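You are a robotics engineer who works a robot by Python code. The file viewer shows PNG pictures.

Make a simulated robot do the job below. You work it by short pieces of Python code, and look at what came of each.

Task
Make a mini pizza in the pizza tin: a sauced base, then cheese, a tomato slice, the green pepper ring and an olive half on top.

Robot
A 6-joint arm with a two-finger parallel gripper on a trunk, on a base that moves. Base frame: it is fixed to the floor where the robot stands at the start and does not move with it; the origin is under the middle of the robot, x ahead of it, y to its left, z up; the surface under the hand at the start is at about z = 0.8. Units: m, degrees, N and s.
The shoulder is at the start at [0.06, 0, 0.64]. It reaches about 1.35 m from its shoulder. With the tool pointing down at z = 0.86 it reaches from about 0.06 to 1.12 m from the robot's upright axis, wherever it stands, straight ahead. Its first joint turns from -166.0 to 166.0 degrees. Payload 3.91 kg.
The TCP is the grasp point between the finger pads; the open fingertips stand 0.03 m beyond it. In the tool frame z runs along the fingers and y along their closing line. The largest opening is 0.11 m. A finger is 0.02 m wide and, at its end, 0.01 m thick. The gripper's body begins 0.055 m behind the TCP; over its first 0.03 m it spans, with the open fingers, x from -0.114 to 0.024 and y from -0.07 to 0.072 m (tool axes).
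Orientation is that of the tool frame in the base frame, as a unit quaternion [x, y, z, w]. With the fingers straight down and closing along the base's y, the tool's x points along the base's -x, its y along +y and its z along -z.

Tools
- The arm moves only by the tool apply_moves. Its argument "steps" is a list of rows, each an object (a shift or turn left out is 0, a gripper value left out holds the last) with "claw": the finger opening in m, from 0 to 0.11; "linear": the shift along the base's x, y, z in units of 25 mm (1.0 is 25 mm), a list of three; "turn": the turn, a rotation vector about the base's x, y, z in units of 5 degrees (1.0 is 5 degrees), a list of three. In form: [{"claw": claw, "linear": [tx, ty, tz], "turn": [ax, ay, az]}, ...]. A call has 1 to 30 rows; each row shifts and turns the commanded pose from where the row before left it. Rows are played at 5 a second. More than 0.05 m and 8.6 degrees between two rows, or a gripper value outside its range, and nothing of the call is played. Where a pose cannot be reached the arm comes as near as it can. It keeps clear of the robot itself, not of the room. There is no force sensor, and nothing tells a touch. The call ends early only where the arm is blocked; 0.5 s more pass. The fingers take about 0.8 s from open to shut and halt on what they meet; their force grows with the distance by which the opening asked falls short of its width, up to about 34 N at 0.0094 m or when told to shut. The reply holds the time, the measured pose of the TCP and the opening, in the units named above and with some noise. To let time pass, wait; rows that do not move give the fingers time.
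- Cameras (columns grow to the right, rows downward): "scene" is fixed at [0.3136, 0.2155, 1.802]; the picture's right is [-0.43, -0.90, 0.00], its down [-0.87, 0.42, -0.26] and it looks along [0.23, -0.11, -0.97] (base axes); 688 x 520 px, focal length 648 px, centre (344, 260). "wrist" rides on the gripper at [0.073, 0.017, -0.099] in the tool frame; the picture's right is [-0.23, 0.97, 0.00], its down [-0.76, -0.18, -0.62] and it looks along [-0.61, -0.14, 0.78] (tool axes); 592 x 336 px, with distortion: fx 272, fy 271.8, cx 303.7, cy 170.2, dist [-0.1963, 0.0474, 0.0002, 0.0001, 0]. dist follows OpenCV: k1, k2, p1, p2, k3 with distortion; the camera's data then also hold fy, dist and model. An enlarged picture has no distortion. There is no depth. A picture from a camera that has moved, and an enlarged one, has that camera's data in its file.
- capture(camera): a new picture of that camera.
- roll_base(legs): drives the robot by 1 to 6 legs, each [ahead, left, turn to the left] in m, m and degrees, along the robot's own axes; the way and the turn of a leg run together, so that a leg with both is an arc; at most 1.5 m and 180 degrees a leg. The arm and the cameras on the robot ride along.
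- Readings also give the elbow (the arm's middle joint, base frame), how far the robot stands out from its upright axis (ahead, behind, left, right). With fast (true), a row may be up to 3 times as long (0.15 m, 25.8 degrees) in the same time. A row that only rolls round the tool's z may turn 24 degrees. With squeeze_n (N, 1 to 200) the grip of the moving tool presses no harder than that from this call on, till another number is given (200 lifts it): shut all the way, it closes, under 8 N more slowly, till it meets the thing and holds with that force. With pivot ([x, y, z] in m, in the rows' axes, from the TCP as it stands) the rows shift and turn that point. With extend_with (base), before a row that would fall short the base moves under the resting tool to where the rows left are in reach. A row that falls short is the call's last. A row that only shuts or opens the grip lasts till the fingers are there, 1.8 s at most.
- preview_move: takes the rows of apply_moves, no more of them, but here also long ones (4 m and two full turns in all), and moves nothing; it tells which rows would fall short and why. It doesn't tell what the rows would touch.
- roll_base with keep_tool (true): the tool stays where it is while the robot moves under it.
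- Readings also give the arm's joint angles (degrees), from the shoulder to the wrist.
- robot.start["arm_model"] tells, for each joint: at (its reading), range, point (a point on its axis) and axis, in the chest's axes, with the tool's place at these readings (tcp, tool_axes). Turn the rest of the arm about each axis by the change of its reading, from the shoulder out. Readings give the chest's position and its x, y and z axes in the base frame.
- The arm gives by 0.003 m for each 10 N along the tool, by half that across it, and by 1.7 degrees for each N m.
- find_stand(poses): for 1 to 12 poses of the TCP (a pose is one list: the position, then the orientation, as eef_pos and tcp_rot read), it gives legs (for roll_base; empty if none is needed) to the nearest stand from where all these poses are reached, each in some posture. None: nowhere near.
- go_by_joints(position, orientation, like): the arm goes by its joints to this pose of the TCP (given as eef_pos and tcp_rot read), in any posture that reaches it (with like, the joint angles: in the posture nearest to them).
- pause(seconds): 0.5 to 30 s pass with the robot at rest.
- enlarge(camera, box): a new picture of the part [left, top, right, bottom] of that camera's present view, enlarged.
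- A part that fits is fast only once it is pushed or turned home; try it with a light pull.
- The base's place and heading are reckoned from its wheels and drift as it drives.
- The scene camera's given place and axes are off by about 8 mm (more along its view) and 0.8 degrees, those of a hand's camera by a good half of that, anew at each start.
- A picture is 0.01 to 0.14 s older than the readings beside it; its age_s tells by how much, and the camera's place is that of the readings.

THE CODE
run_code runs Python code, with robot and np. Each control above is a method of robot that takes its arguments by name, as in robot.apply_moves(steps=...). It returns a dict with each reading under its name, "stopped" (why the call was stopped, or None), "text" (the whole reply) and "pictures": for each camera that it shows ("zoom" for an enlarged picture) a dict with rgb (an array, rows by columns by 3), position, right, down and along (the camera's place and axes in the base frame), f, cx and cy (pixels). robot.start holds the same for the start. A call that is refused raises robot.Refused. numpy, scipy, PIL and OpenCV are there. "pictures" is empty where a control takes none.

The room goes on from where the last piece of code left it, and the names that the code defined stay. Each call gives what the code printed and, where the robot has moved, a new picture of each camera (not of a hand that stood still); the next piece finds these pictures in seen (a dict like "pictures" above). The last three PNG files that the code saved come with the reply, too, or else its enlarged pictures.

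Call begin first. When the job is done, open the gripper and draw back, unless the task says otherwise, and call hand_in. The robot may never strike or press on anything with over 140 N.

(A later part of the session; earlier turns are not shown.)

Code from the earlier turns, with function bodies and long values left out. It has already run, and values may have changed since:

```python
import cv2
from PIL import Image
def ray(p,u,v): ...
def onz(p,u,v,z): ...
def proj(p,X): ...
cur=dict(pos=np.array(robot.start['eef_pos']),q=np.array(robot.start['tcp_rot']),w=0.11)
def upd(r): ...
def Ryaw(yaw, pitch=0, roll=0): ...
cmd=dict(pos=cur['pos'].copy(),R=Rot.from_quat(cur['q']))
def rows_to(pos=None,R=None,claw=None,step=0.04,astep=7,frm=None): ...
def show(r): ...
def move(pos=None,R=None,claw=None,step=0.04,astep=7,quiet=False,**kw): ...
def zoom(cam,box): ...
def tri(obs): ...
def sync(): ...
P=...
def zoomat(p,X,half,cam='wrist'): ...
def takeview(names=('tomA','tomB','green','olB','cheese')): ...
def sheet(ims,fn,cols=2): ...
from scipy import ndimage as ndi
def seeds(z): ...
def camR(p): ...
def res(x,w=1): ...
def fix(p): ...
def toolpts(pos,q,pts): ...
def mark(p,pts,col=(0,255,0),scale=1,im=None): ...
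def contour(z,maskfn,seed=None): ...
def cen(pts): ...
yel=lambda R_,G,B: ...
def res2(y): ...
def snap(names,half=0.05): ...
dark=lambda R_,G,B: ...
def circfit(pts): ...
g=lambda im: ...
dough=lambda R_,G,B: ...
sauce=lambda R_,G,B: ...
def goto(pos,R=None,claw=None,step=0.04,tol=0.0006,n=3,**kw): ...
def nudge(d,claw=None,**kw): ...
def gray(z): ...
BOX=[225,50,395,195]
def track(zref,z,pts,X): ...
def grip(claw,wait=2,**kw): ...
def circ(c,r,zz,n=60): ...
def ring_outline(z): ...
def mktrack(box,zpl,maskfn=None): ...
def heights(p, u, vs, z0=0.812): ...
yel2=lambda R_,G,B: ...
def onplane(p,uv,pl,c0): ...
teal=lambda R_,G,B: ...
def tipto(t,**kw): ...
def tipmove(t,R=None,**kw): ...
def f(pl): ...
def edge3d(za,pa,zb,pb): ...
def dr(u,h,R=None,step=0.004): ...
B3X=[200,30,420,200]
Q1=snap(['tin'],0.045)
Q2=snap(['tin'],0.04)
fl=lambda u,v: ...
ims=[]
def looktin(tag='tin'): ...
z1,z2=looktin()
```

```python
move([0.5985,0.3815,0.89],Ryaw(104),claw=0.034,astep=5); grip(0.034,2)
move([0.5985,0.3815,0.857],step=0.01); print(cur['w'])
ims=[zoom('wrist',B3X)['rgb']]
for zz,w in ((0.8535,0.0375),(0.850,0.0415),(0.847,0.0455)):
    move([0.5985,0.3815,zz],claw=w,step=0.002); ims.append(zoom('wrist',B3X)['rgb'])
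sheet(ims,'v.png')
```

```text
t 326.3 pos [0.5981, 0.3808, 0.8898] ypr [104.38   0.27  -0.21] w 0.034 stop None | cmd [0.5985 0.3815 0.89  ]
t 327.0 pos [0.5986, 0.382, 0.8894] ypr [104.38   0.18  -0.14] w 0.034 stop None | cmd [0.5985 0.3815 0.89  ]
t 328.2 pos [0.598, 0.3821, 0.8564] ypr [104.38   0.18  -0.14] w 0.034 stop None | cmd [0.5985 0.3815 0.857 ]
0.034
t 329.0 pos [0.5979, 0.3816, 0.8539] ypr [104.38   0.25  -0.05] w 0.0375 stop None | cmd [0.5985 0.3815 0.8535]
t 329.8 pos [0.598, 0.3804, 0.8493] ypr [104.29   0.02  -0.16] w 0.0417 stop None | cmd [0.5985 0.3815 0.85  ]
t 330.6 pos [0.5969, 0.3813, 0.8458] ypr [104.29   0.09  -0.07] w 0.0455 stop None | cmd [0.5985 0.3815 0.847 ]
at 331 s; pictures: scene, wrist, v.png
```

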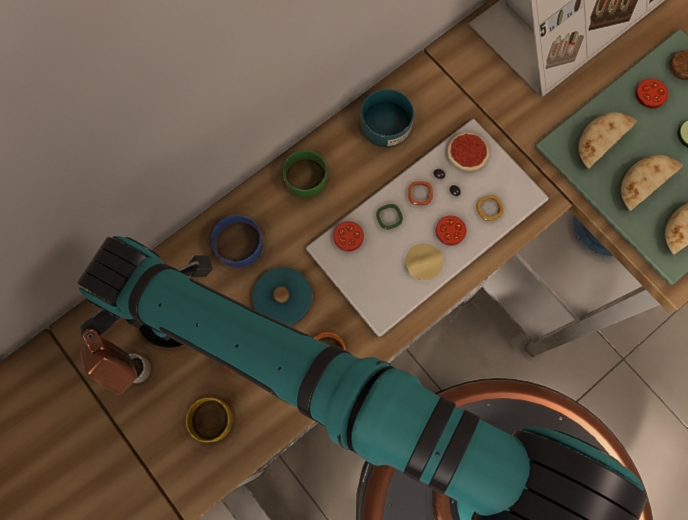

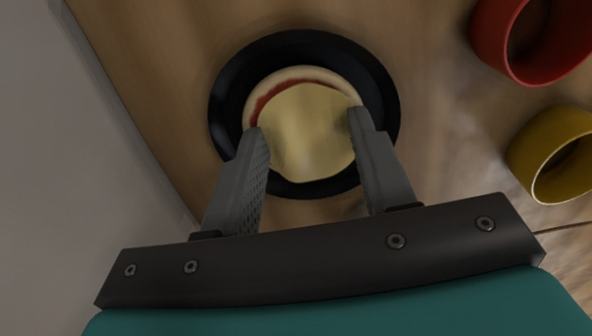

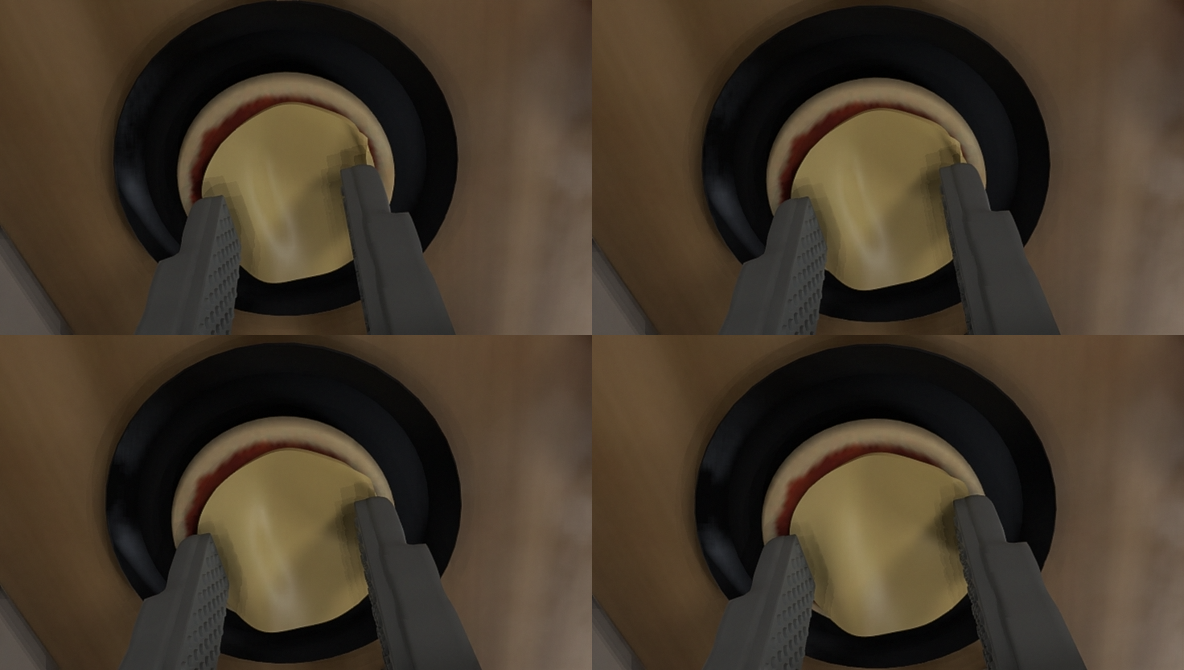

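```python
move([0.5985,0.3815,0.8438],step=0.001)
upd(robot.pause(seconds=10)); print(cur['pos'])
move([0.5985,0.3815,0.868],step=0.004)
z1,z2=looktin()
sheet([z1['rgb'],z2['rgb'][::-1,::-1]],'v.png')
```

```text
t 331.6 pos [0.5975, 0.3807, 0.8458] ypr [104.29   0.02  -0.16] w 0.0455 stop None | cmd [0.5985 0.3815 0.8438]
[0.5971 0.3806 0.8458]
t 343.3 pos [0.5958, 0.3805, 0.8684] ypr [104.38   0.     0.  ] w 0.0455 stop None | cmd [0.5985 0.3815 0.868 ]
t 344.2 pos [0.5909, 0.3859, 0.9046] ypr [103.4    0.07   0.09] w 0.11 stop None | cmd [0.592 0.386 0.905]
t 346.3 pos [0.5782, 0.2885, 0.9009] ypr [ 90.41 -24.92  -0.34] w 0.11 stop None | cmd [0.578 0.29  0.9  ]
at 347 s; pictures: scene, wrist, v.png
```

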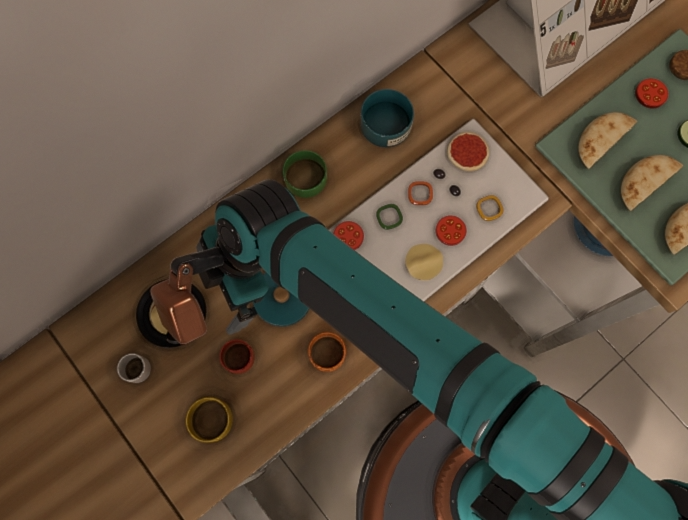

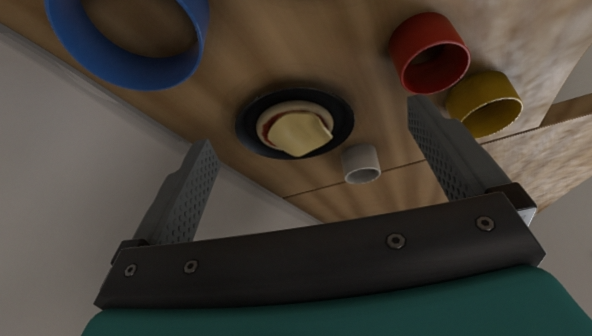

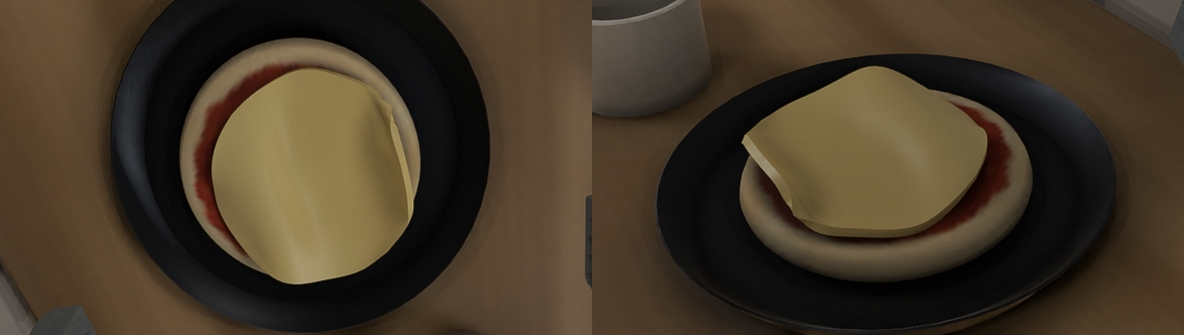

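```python
move([0.57,0.25,0.93],Ryaw(85),astep=6)
move([0.585,0.0756,0.93],Ryaw(70),claw=0.066)
move([0.585,0.0756,0.875],step=0.02)
P['tomA']=[0.585,0.0756,0.819]
K=snap(['tomA'],0.04); z=K['z']['tomA']
ss=seeds(z); print(len(ss)); X=np.array([onz(z,u,v,0.8195) for u,v,a in ss]); print(X.mean(0),cur['pos'])
c=contour(z,sauce); print(circfit(np.array([onz(z,*uv,0.817) for uv in c[::4]])))
sheet([z['rgb']],'v.png',1)
```

```text
t 348.2 pos [0.5702, 0.2483, 0.9302] ypr [85.54 -0.01 -0.32] w 0.11 stop None | cmd [0.57 0.25 0.93]
t 349.7 pos [0.5861, 0.0736, 0.9307] ypr [70.37 -0.32  0.06] w 0.0664 stop None | cmd [0.585  0.0756 0.93  ]
t 350.8 pos [0.5852, 0.0747, 0.8765] ypr [70.21  0.    0.  ] w 0.0664 stop None | cmd [0.585  0.0756 0.875 ]
5
[0.5867 0.0755 0.8195] [0.5851 0.0747 0.8767]
(array([0.5869, 0.0761]), np.float64(0.051), np.float64(0.00056))
at 351 s; pictures: scene, wrist, v.png
```

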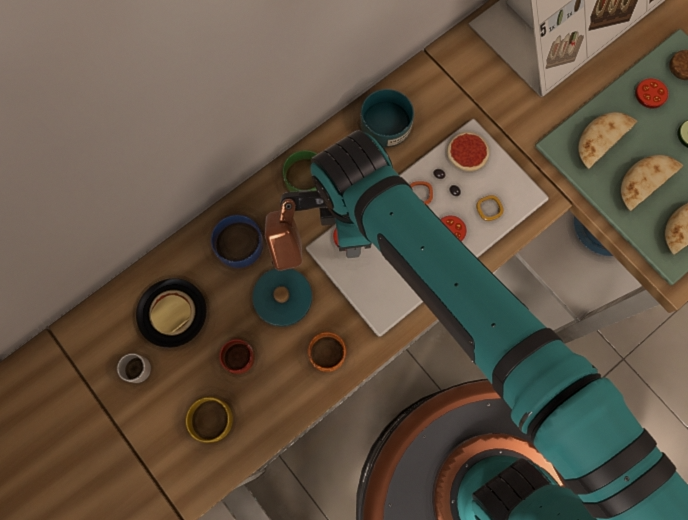

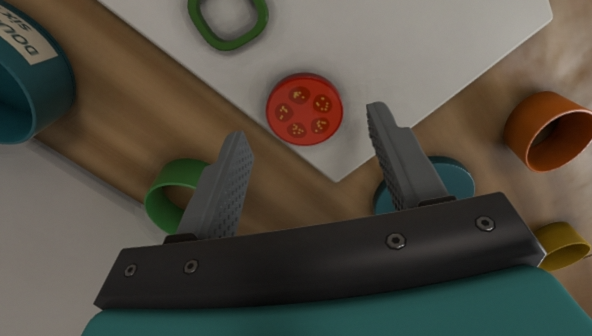

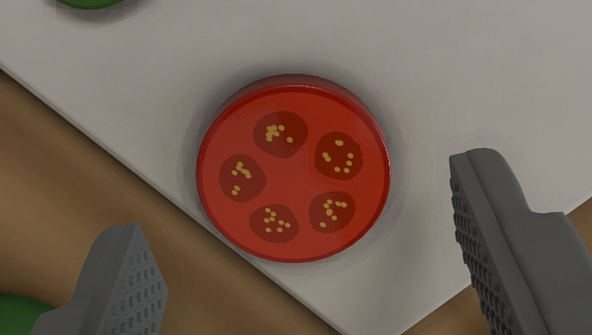

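```python
move([0.5863,0.0763,0.852],Ryaw(70),step=0.01,claw=0.06)
move([0.5863,0.0763,0.8435],step=0.004)
ims=[zoom('wrist',BOX)['rgb']]
grip(0.0,3,squeeze_n=5)
ims.append(zoom('wrist',BOX)['rgb'])
move([0.5863,0.0763,0.86],step=0.005); ims.append(zoom('wrist',BOX)['rgb'])
upd(robot.pause(seconds=1.5)); print(cur['w']); ims.append(zoom('wrist',BOX)['rgb'])
sheet(ims,'v.png')
```

```text
t 352.3 pos [0.586, 0.0753, 0.8535] ypr [70.21 -0.07  0.09] w 0.0604 stop None | cmd [0.5863 0.0763 0.852 ]
t 353.2 pos [0.5851, 0.0743, 0.8454] ypr [70.21 -0.07  0.09] w 0.0604 stop None | cmd [0.5863 0.0763 0.8435]
t 354.7 pos [0.5848, 0.0746, 0.8453] ypr [70.21  0.09  0.07] w 0.0491 stop None | cmd [0.5863 0.0763 0.8435]
t 355.9 pos [0.5856, 0.075, 0.8619] ypr [70.21  0.09  0.07] w 0.0492 stop None | cmd [0.5863 0.0763 0.86  ]
0.0151
at 359 s; pictures: scene, wrist, v.png
```

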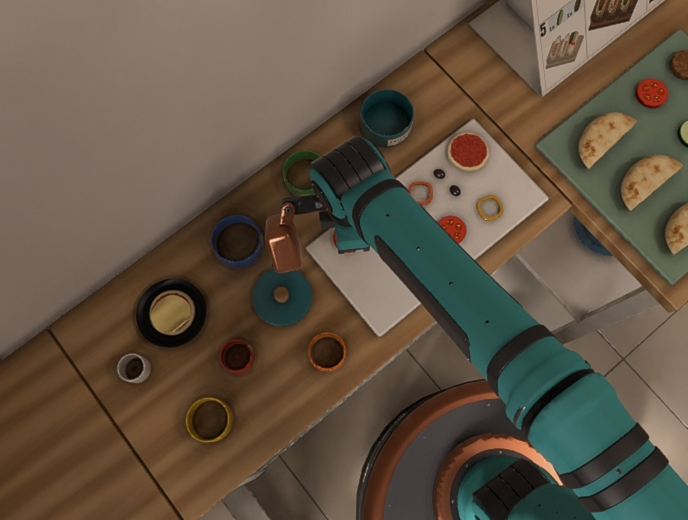

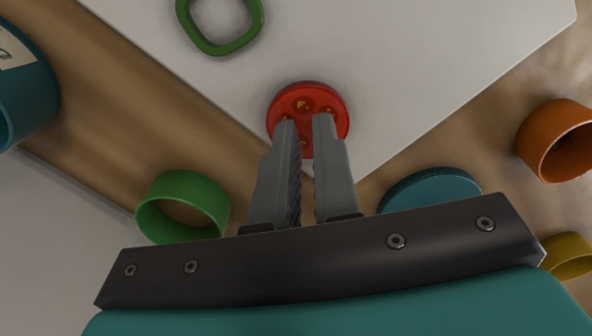

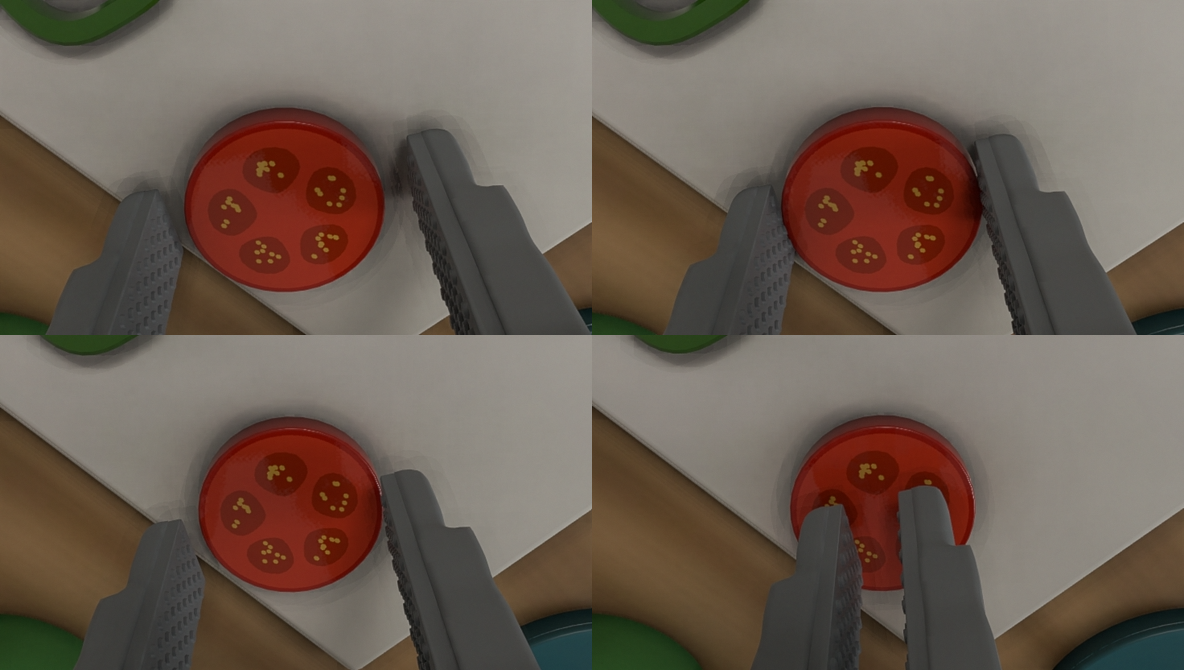

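```python
cmd['pos']=cmd['pos']+np.array([-0.001,-0.0014,0.0015])
grip(0.06,3,squeeze_n=8)
move([0.5863,0.0763,0.852],step=0.006)
move([0.5863,0.0763,0.8438],step=0.004)
ims=[zoom('wrist',BOX)['rgb']]
grip(0.0,3,squeeze_n=8)
for i in range(2): upd(robot.pause(seconds=0.7)); print(cur['w'])
ims.append(zoom('wrist',BOX)['rgb'])
move([0.5863,0.0763,0.855],step=0.004); ims.append(zoom('wrist',BOX)['rgb'])
upd(robot.pause(seconds=1.5)); print(cur['w']); ims.append(zoom('wrist',BOX)['rgb'])
sheet(ims,'v.png')
```

```text
t 360.5 pos [0.586, 0.0754, 0.8621] ypr [70.3   0.16 -0.03] w 0.0599 stop None | cmd [0.5853 0.0749 0.8615]
t 361.4 pos [0.5873, 0.076, 0.8513] ypr [70.3   0.16 -0.03] w 0.0599 stop None | cmd [0.5863 0.0763 0.852 ]
t 362.3 pos [0.586, 0.0769, 0.8443] ypr [70.3   0.16 -0.03] w 0.0599 stop None | cmd [0.5863 0.0763 0.8438]
t 364.0 pos [0.5863, 0.0758, 0.8426] ypr [70.3   0.26 -0.37] w 0.0485 stop None | cmd [0.5863 0.0763 0.8438]
0.0485
0.0485
t 366.7 pos [0.5879, 0.0772, 0.8552] ypr [70.3   0.26 -0.37] w 0.0485 stop None | cmd [0.5863 0.0763 0.855 ]
0.0485
at 368 s; pictures: scene, wrist, v.png
```

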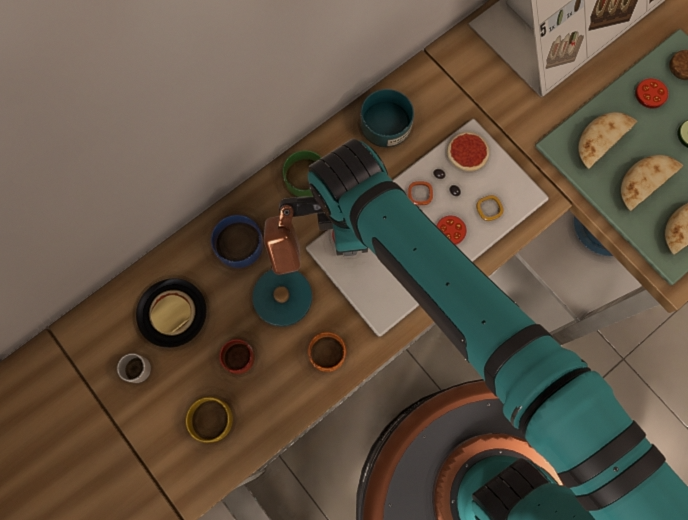

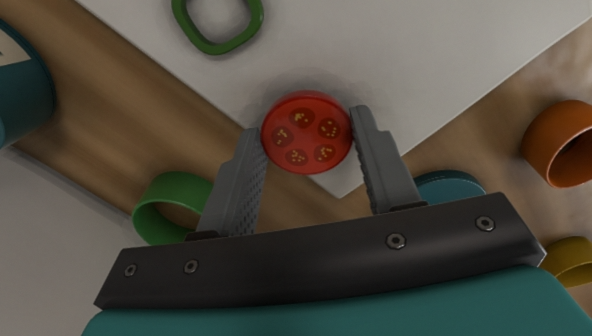

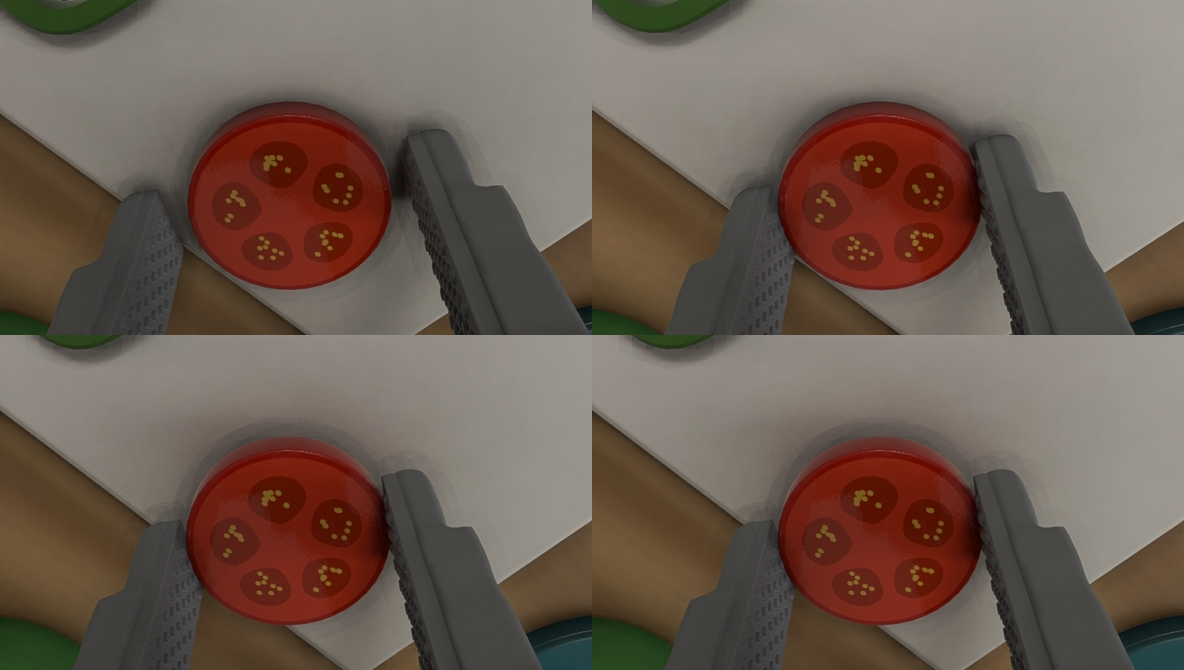

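```python
move([0.5863,0.0763,0.905],step=0.015)
move([0.59,0.37,0.905],Ryaw(103),step=0.025,astep=4)
move([0.5995,0.384,0.865],step=0.012)
G=snap(['tin'],0.055); z=G['z']['tin']; print(cur['pos'],cur['w'])
im=mark(z,circ([0.5997,0.384],0.036,0.808),scale=2)
im=mark(z,circ(cur['pos'],0.0245,cur['pos'][2]-0.0243),(0,255,255),scale=2,im=im)
Image.fromarray(im).save('v.png')
```

```text
t 369.4 pos [0.5861, 0.0774, 0.9041] ypr [70.3   0.36 -0.31] w 0.0485 stop None | cmd [0.5863 0.0763 0.905 ]
t 372.3 pos [0.5895, 0.3708, 0.9042] ypr [103.23   0.27  -0.21] w 0.0485 stop None | cmd [0.59  0.37  0.905]
t 373.5 pos [0.6007, 0.3847, 0.8652] ypr [103.23   0.34  -0.12] w 0.0485 stop None | cmd [0.5995 0.384  0.865 ]
[0.6006 0.3846 0.8654] 0.0485
at 374 s; pictures: scene, wrist, v.png
```

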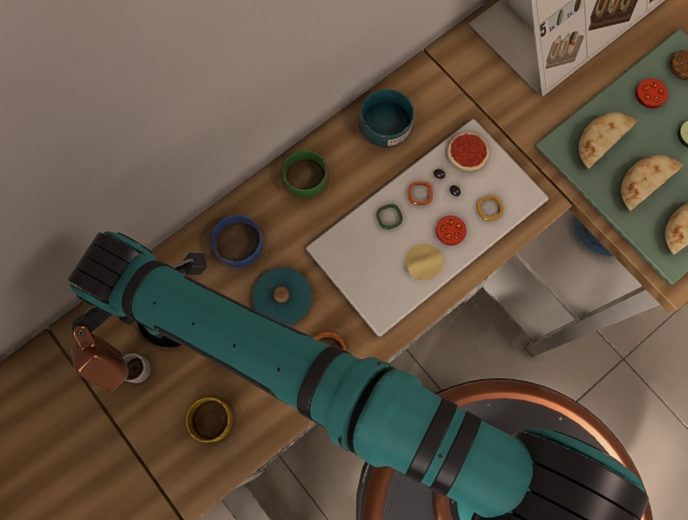

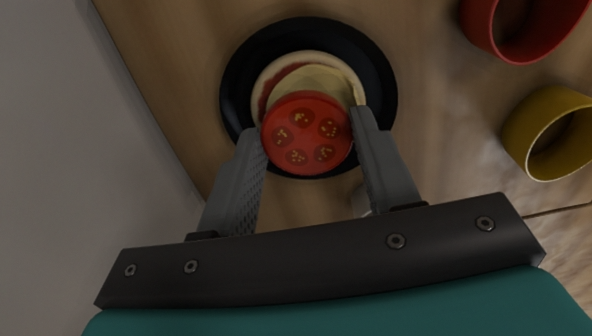

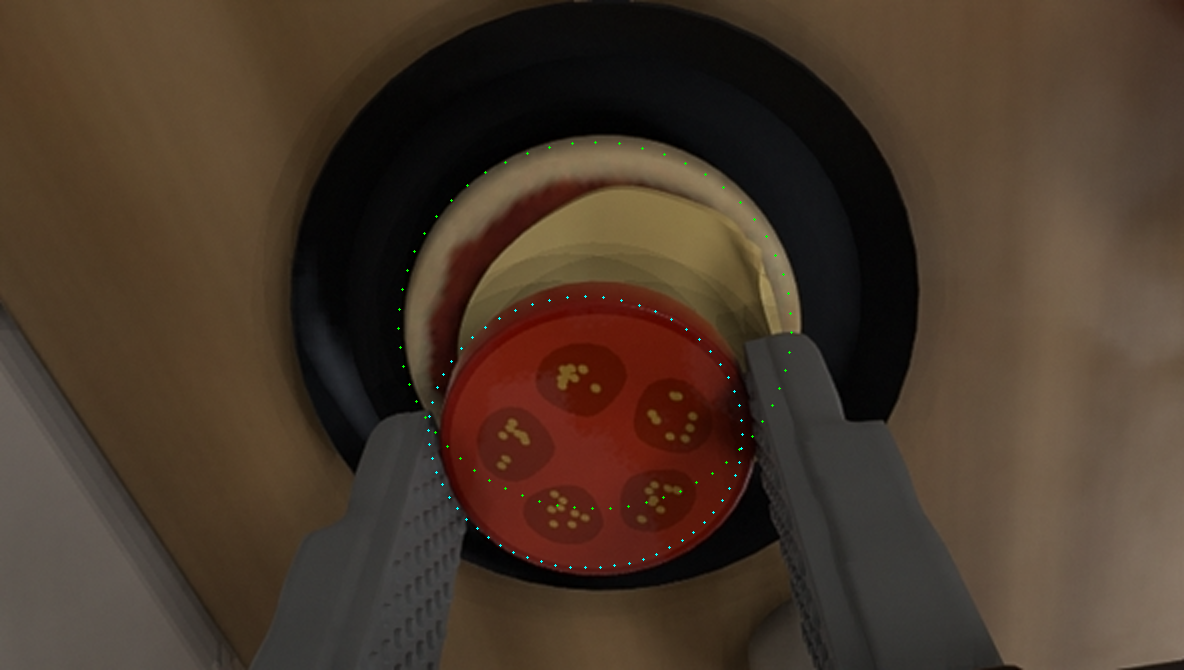

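```python
move([0.5985,0.3832,0.853],step=0.005)
move([0.5985,0.3832,0.847],step=0.002)
ims=[zoom('wrist',B3X)['rgb']]
grip(0.056,3); ims.append(zoom('wrist',B3X)['rgb'])
move([0.5985,0.3832,0.868],step=0.003)
z1,z2=looktin()
sheet(ims+[z1['rgb'],z2['rgb'][::-1,::-1]],'v.png')
```

```text
t 374.9 pos [0.6005, 0.383, 0.8516] ypr [103.23   0.18  -0.14] w 0.0485 stop None | cmd [0.5985 0.3832 0.853 ]
t 376.2 pos [0.5977, 0.3846, 0.8478] ypr [103.23   0.18  -0.14] w 0.0485 stop None | cmd [0.5985 0.3832 0.847 ]
t 379.0 pos [0.5998, 0.3837, 0.8456] ypr [103.07   0.32   0.04] w 0.0559 stop None | cmd [0.5985 0.3832 0.847 ]
t 381.1 pos [0.5997, 0.385, 0.8649] ypr [103.07   0.25  -0.05] w 0.0559 stop None | cmd [0.5985 0.3832 0.868 ]
t 382.1 pos [0.5914, 0.3856, 0.9019] ypr [103.23   0.11  -0.23] w 0.11 stop None | cmd [0.592 0.386 0.905]
t 384.3 pos [0.5785, 0.2895, 0.9002] ypr [ 90.36 -25.06  -0.49] w 0.11 stop None | cmd [0.578 0.29  0.9  ]
at 385 s; pictures: scene, wrist, v.png
```

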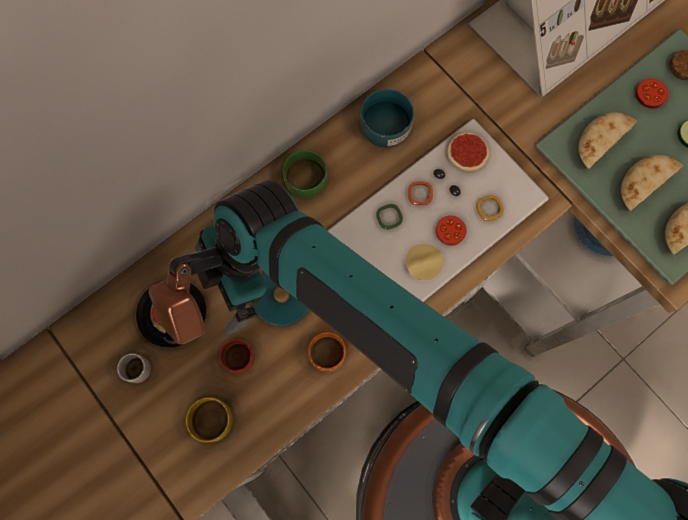

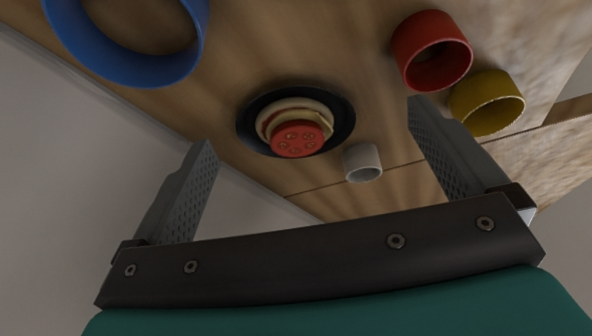

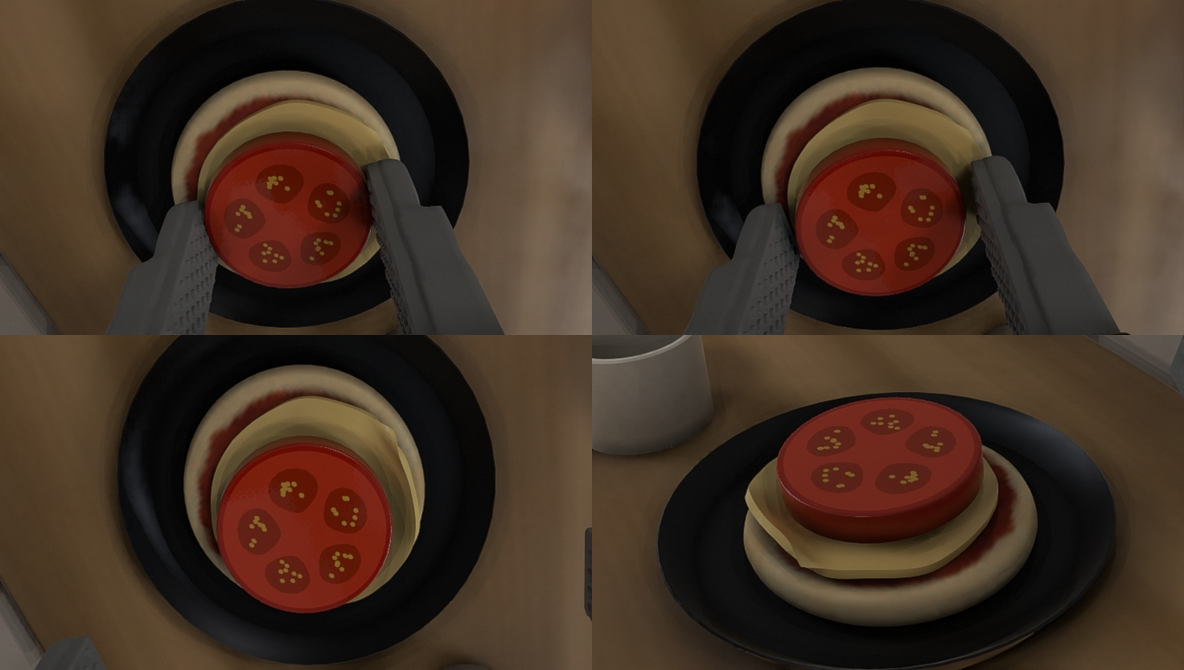

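```python
pairs=[((293,489-335),(900-592,477-335)),((345,511-335),(838-592,476-335)),((339,563-335),(833-592,441-335)),((291,573-335),(887-592,422-335)),((258,530-335),(933-592,441-335))]
XS=np.array([tri([(z1,*a),(z2,*fl(*b))])[0] for a,b in pairs]); print(XS,XS.mean(0))
print('plane',np.linalg.lstsq(np.c_[np.ones(5),XS[:,:2]-XS.mean(0)[:2]],XS[:,2],rcond=None)[0])
move([0.57,0.25,0.93],Ryaw(85),astep=6)
move([0.586,0.003,0.93],Ryaw(70),claw=0.06)
move([0.586,0.003,0.88],step=0.02)
P['green']=[0.586,0.003,0.817]
K=snap(['green'],0.035); z=K['z']['green']
grn=lambda R_,G,B:(G>R_*1.15)&(G>B*1.3)
c=contour(z,grn); pts=np.array([onz(z,*uv,0.8155) for uv in c]); print(cen(pts),cur['pos'])
print(cv2.minAreaRect((pts[:,:2]*1000).astype(np.float32)))
cc=cen(pts)[0]
for yaw in range(40,135,5):
    a=np.radians(yaw); n=np.array([-np.sin(a),np.cos(a)]); s=(pts[:,:2]-cc)@n; print(yaw,round(s.max()-s.min(),4),end='; ')
sheet([z['rgb']],'v.png',1)
```

```text
[[0.6009 0.3712 0.8271]
 [0.5872 0.3773 0.8263]
 [0.5888 0.3927 0.8263]
 [0.603  0.3955 0.8273]
 [0.6115 0.3823 0.8279]] [0.5983 0.3838 0.827 ]
plane [ 0.827   0.0642 -0.0002]
t 386.2 pos [0.5701, 0.2513, 0.929] ypr [85.22  0.16 -0.17] w 0.11 stop None | cmd [0.57 0.25 0.93]
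t 389.0 pos [0.5864, 0.0036, 0.9296] ypr [70.46  0.07 -0.09] w 0.0701 stop None | cmd [0.586 0.003 0.93 ]
t 390.7 pos [0.5873, 0.0059, 0.879] ypr [70.53  0.2  -0.28] w 0.0625 stop None | cmd [0.586 0.003 0.88 ]
(array([0.5885, 0.0011]), np.float64(0.043107969266000745)) [0.5873 0.0064 0.8789]
((588.51318359375, 1.1378593444824219), (40.91016387939453, 40.977813720703125), 85.89313507080078)
40 0.0455; 45 0.0455; 50 0.0452; 55 0.0448; 60 0.0442; 65 0.0437; 70 0.043; 75 0.0423; 80 0.0414; 85 0.041; 90 0.0415; 95 0.0423; 100 0.0431; 105 0.0438; 110 0.0444; 115 0.045; 120 0.0454; 125 0.0457; 130 0.0458;
at 391 s; pictures: scene, wrist, v.png
```

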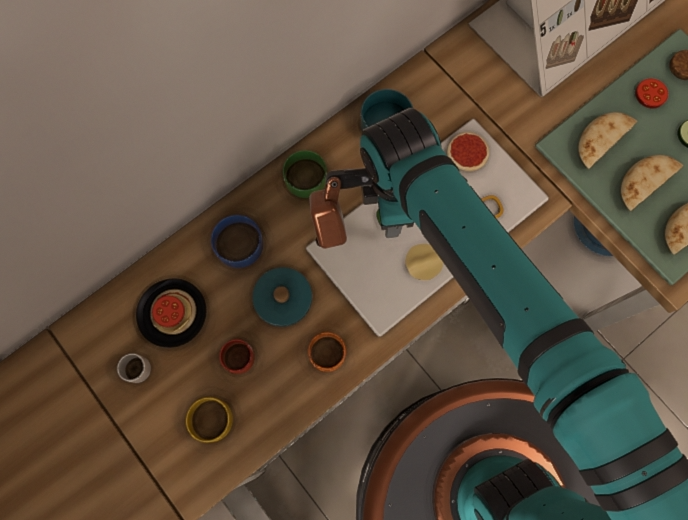

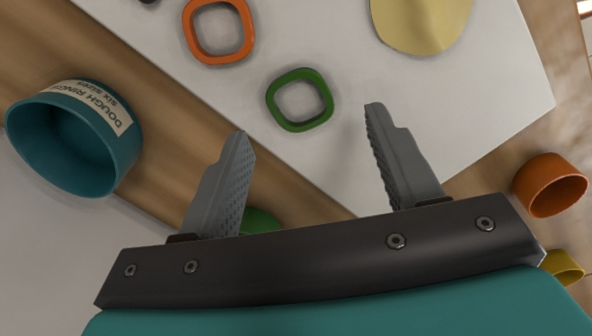

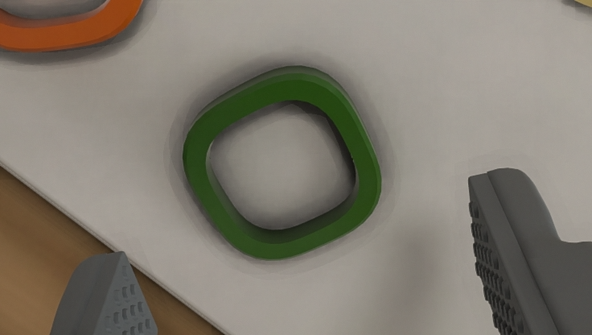

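```python
move([0.5875,0.0,0.853],Ryaw(86),step=0.01,astep=5)
grip(0.054,2)
K=snap(['green'],0.035); z=K['z']['green']
c=contour(z,grn); pts=np.array([onz(z,*uv,0.8155) for uv in c]); print(cen(pts),cur['pos'],cur['w'])
print(cv2.minAreaRect((pts[:,:2]*1000).astype(np.float32)))
sheet([zoom('wrist',BOX)['rgb']],'v.png',1)
```

```text
t 392.7 pos [0.588, 0.002, 0.8518] ypr [86.19  0.23 -0.25] w 0.0603 stop None | cmd [0.5875 0.     0.853 ]
t 393.9 pos [0.5885, 0.0012, 0.8513] ypr [86.19  0.24 -0.09] w 0.0541 stop None | cmd [0.5875 0.     0.853 ]
(array([0.5885, 0.0018]), np.float64(0.04378791271601604)) [0.5885 0.0012 0.8513] 0.0541
((588.5498657226562, 1.4313831329345703), (42.864566802978516, 41.16091537475586), 84.76268768310547)
at 394 s; pictures: scene, wrist, v.png
```

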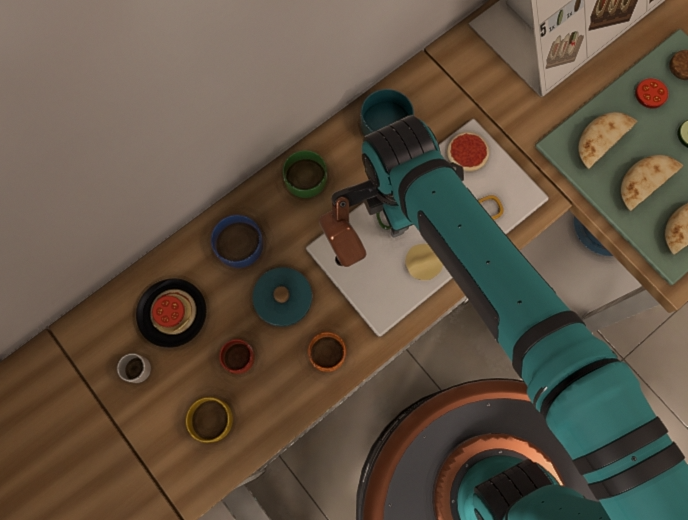

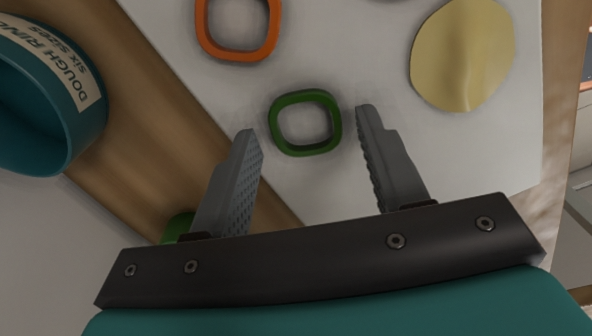

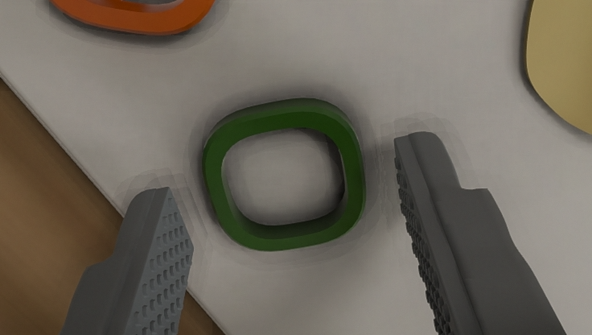

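```python
move([0.5875,0.0005,0.8447],step=0.003)
ims=[zoom('wrist',BOX)['rgb']]
grip(0.0355,3,squeeze_n=8)
for i in range(2): upd(robot.pause(seconds=0.7)); print(cur['w'],cur['pos'])
ims.append(zoom('wrist',BOX)['rgb'])
move([0.5875,0.0005,0.856],step=0.004); ims.append(zoom('wrist',BOX)['rgb'])
upd(robot.pause(seconds=1.5)); print(cur['w']); ims.append(zoom('wrist',BOX)['rgb'])
sheet(ims,'v.png')
```

```text
t 396.0 pos [0.5886, 0.0007, 0.8437] ypr [86.19  0.25  0.07] w 0.0541 stop None | cmd [0.5875 0.0005 0.8447]
t 397.9 pos [0.5886, 0.0015, 0.8442] ypr [86.19  0.17  0.16] w 0.0403 stop None | cmd [0.5875 0.0005 0.8447]
0.0403 [0.5886 0.0015 0.8442]
0.0402 [0.5886 0.0015 0.8442]
t 400.3 pos [0.5889, 0.0006, 0.8562] ypr [86.19  0.17  0.16] w 0.0402 stop None | cmd [0.5875 0.0005 0.856 ]
0.0402
at 402 s; pictures: scene, wrist, v.png
```

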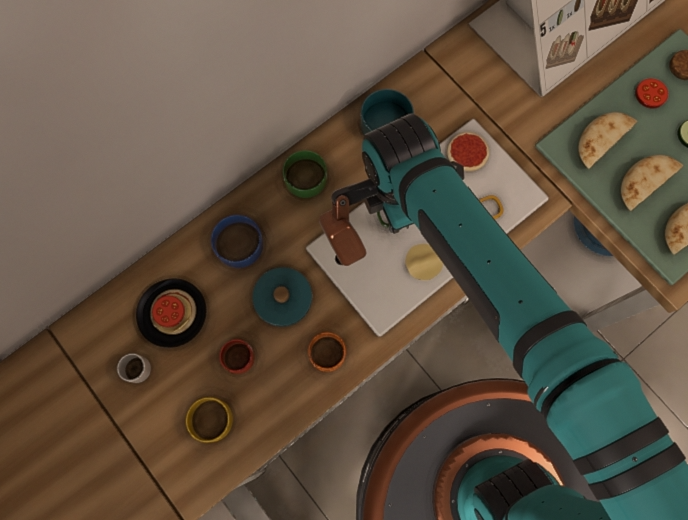

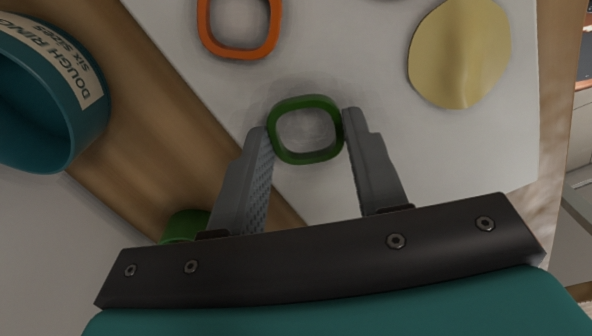

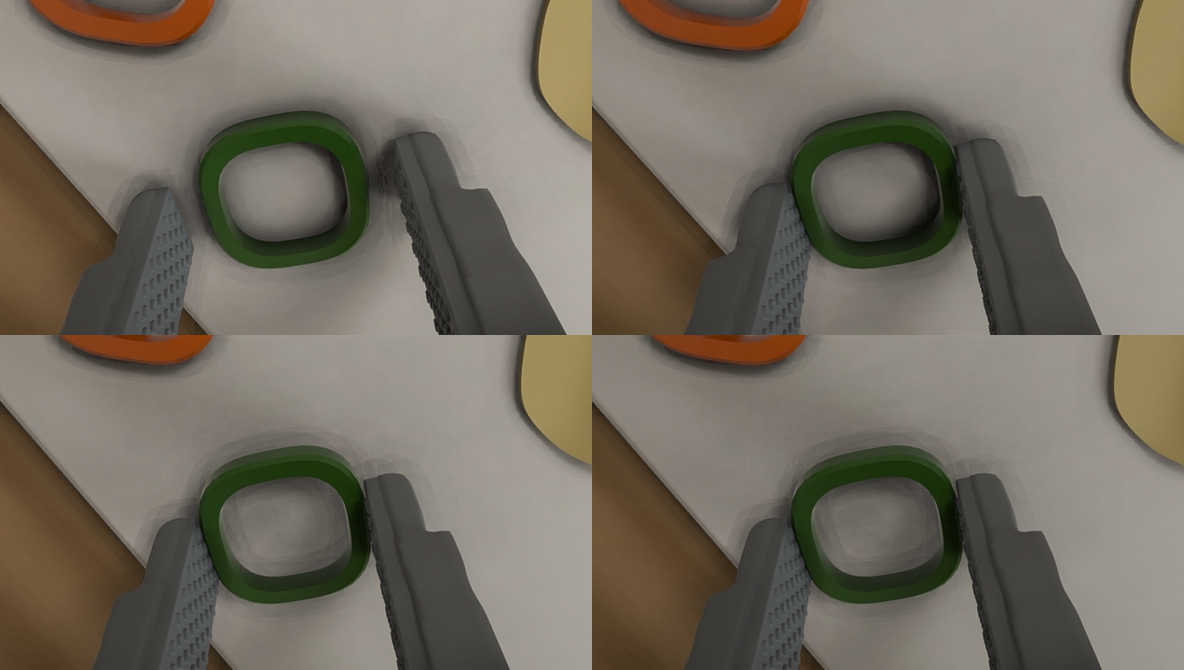

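```python
move([0.5875,0.0005,0.905],step=0.015)
move([0.59,0.37,0.905],Ryaw(103),step=0.025,astep=4)
move([0.5975,0.3832,0.872],step=0.012)
P['top']=[0.5983,0.3838,0.827]
G=snap(['top'],0.045); z=G['z']['top']; print(cur['pos'],cur['w'])
im=mark(z,circ([0.5983,0.3838],0.0245,0.827),scale=2)
sq=[[a,b,0.0255] for a in np.linspace(-0.02,0.02,9) for b in(-0.02,0.02)]+[[b,a,0.0255] for a in np.linspace(-0.02,0.02,9) for b in(-0.02,0.02)]
im=mark(z,toolpts(cur['pos'],cur['q'],sq),(0,255,255),scale=2,im=im)
Image.fromarray(im).save('v.png')
```

```text
t 403.1 pos [0.5877, 0.0017, 0.9054] ypr [86.19  0.17  0.16] w 0.0402 stop None | cmd [0.5875 0.0005 0.905 ]
t 407.3 pos [0.5929, 0.3683, 0.9042] ypr [103.24   0.02  -0.16] w 0.0402 stop None | cmd [0.59  0.37  0.905]
t 408.5 pos [0.5988, 0.384, 0.8707] ypr [103.23   0.11  -0.23] w 0.0402 stop None | cmd [0.5975 0.3832 0.872 ]
[0.5987 0.384  0.8708] 0.0402
at 409 s; pictures: scene, wrist, v.png
```

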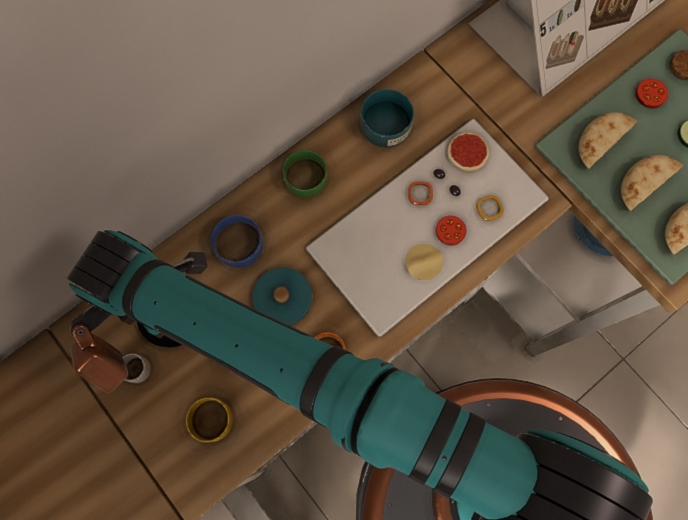

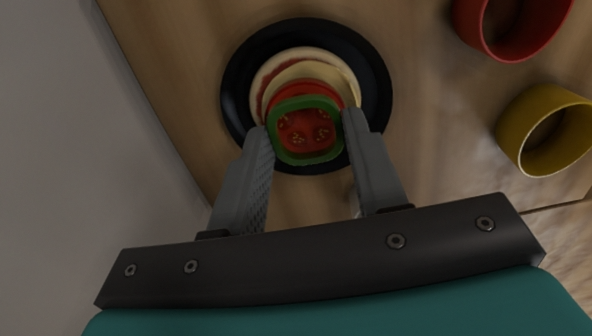

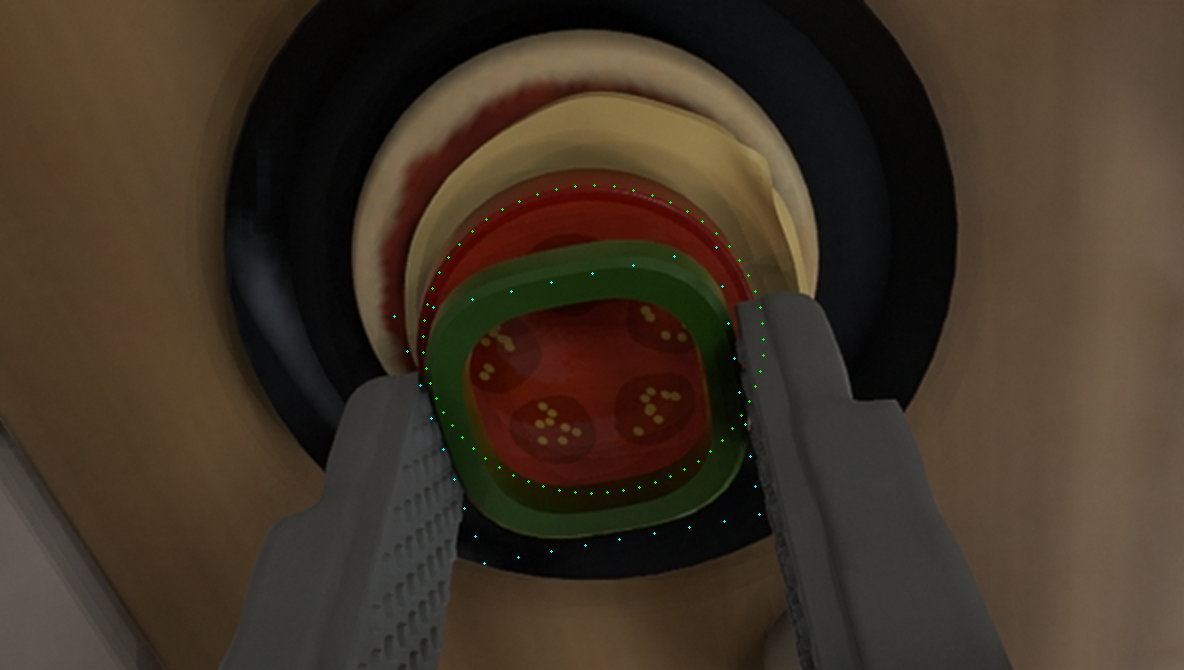

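```python
move([0.5978,0.3842,0.864],step=0.004)
move([0.5978,0.3842,0.8593],step=0.002)
ims=[zoom('wrist',B3X)['rgb']]
grip(0.048,3); ims.append(zoom('wrist',B3X)['rgb'])
move([0.5978,0.3842,0.88],step=0.003)
z1,z2=looktin('top')
sheet(ims+[z1['rgb'],z2['rgb'][::-1,::-1]],'v.png')
```

```text
t 409.9 pos [0.5981, 0.3846, 0.8623] ypr [103.23   0.18  -0.14] w 0.0402 stop None | cmd [0.5978 0.3842 0.864 ]
t 410.7 pos [0.5983, 0.3839, 0.8596] ypr [103.24   0.02  -0.16] w 0.0402 stop None | cmd [0.5978 0.3842 0.8593]
t 411.8 pos [0.5992, 0.384, 0.8578] ypr [103.23   0.18  -0.14] w 0.0481 stop None | cmd [0.5978 0.3842 0.8593]
t 413.6 pos [0.5992, 0.3858, 0.8789] ypr [103.23   0.18  -0.14] w 0.0481 stop None | cmd [0.5978 0.3842 0.88  ]
t 414.5 pos [0.5941, 0.3866, 0.9047] ypr [103.07   0.16   0.02] w 0.1096 stop None | cmd [0.592 0.386 0.905]
t 416.7 pos [0.5799, 0.2889, 0.9011] ypr [ 90.32 -24.91  -0.32] w 0.1096 stop None | cmd [0.578 0.29  0.9  ]
at 417 s; pictures: scene, wrist, v.png
```

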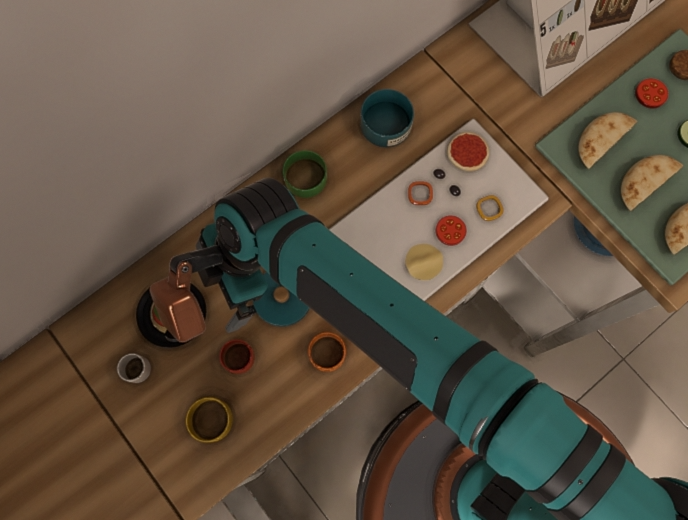

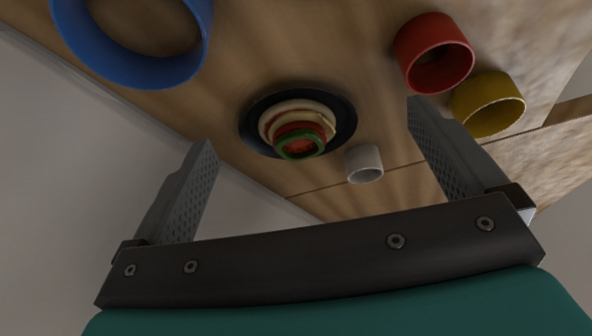

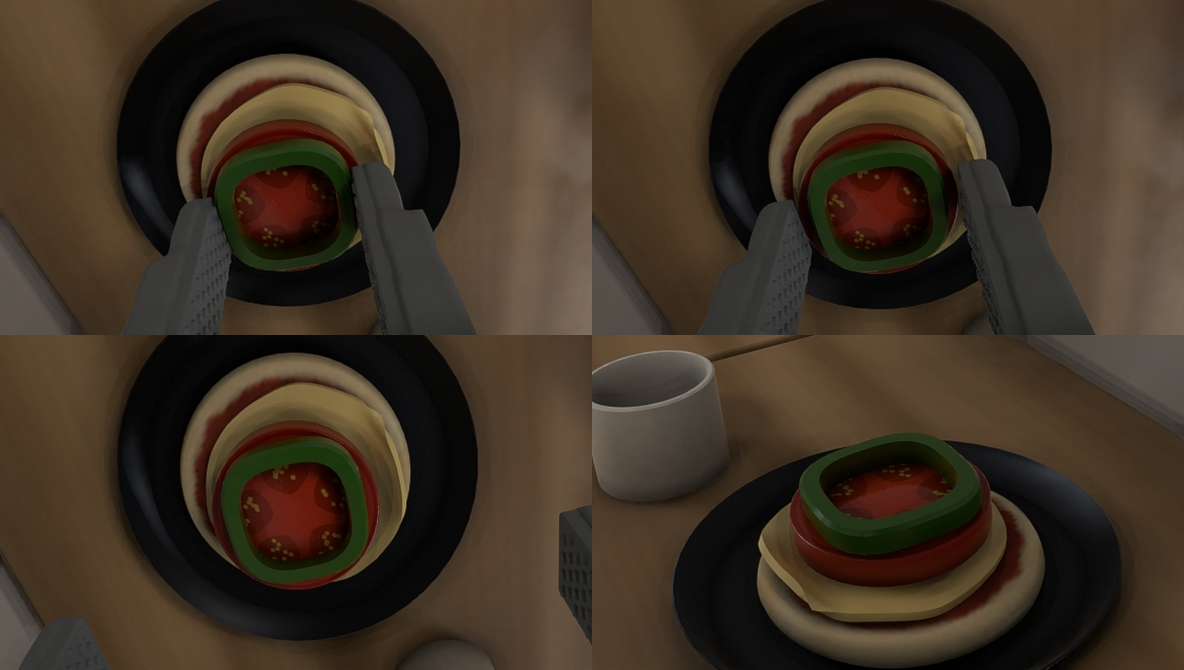

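```python
for zz in (0.827,0.830,0.833):
    print(zz,[cen(np.array([onz(z,*uv,zz) for uv in contour(z,lambda R_,G,B:(G>R_*1.05)&(G>B*1.3))])) for z in (z1,z2)])
move([0.57,0.25,0.93],Ryaw(85),astep=6)
move([0.575,-0.113,0.93],Ryaw(5),claw=0.03,astep=6)
move([0.578,-0.113,0.875],step=0.02)
grip(0.03,2)
P['olB']=[0.582,-0.114,0.817]
K=snap(['olB'],0.03); z=K['z']['olB']
olv=lambda R_,G,B:(R_<75)&(G<62)&(R_>G*1.05)
im=z['rgb'].astype(float); m=ndi.binary_fill_holes(ndi.binary_opening(olv(im[...,0],im[...,1],im[...,2]),iterations=2)); lab,n=ndi.label(m)
for i in range(1,n+1):
    if (lab==i).sum()>1500:
        c=max(cv2.findContours((lab==i).astype(np.uint8),cv2.RETR_EXTERNAL,cv2.CHAIN_APPROX_NONE)[0],key=len)[:,0]
        pts=np.array([onz(z,*uv,0.8165) for uv in c]); print(cen(pts),cv2.fitEllipse((pts[:,:2]*1000).astype(np.float32)))
print(cur['pos'])
sheet([z['rgb']],'v.png',1)
```

```text
0.827 [(array([0.5995, 0.3843]), np.float64(0.043608102517342956)), (array([0.6003, 0.388 ]), np.float64(0.04851063889010134))]
0.83 [(array([0.5994, 0.3831]), np.float64(0.04287490260767642)), (array([0.5995, 0.3833]), np.float64(0.04742110875366574))]
0.833 [(array([0.5992, 0.3818]), np.float64(0.04214169982552652)), (array([0.5986, 0.3787]), np.float64(0.04633157591012887))]
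t 418.7 pos [0.5704, 0.2484, 0.9296] ypr [85.22  0.23 -0.25] w 0.1096 stop None | cmd [0.57 0.25 0.93]
t 422.2 pos [0.5756, -0.1149, 0.929] ypr [ 5.39  0.01 -0.23] w 0.0584 stop None | cmd [ 0.575 -0.113  0.93 ]
t 425.0 pos [0.5794, -0.1129, 0.8747] ypr [ 5.39  0.35 -0.21] w 0.0317 stop None | cmd [ 0.578 -0.113  0.875]
t 426.3 pos [0.5792, -0.1125, 0.8745] ypr [ 5.39  0.02 -0.46] w 0.0317 stop None | cmd [ 0.578 -0.113  0.875]
(array([ 0.5819, -0.1186]), np.float64(0.018909772506294963)) ((581.9401245117188, -118.59192657470703), (16.161779403686523, 22.128124237060547), 98.65767669677734)
(array([ 0.6151, -0.1095]), np.float64(0.01499468786367762)) ((615.0274047851562, -109.63117980957031), (12.723362922668457, 19.36114501953125), 163.12942504882812)
[ 0.578  -0.112   0.8749]
at 427 s; pictures: scene, wrist, v.png
```

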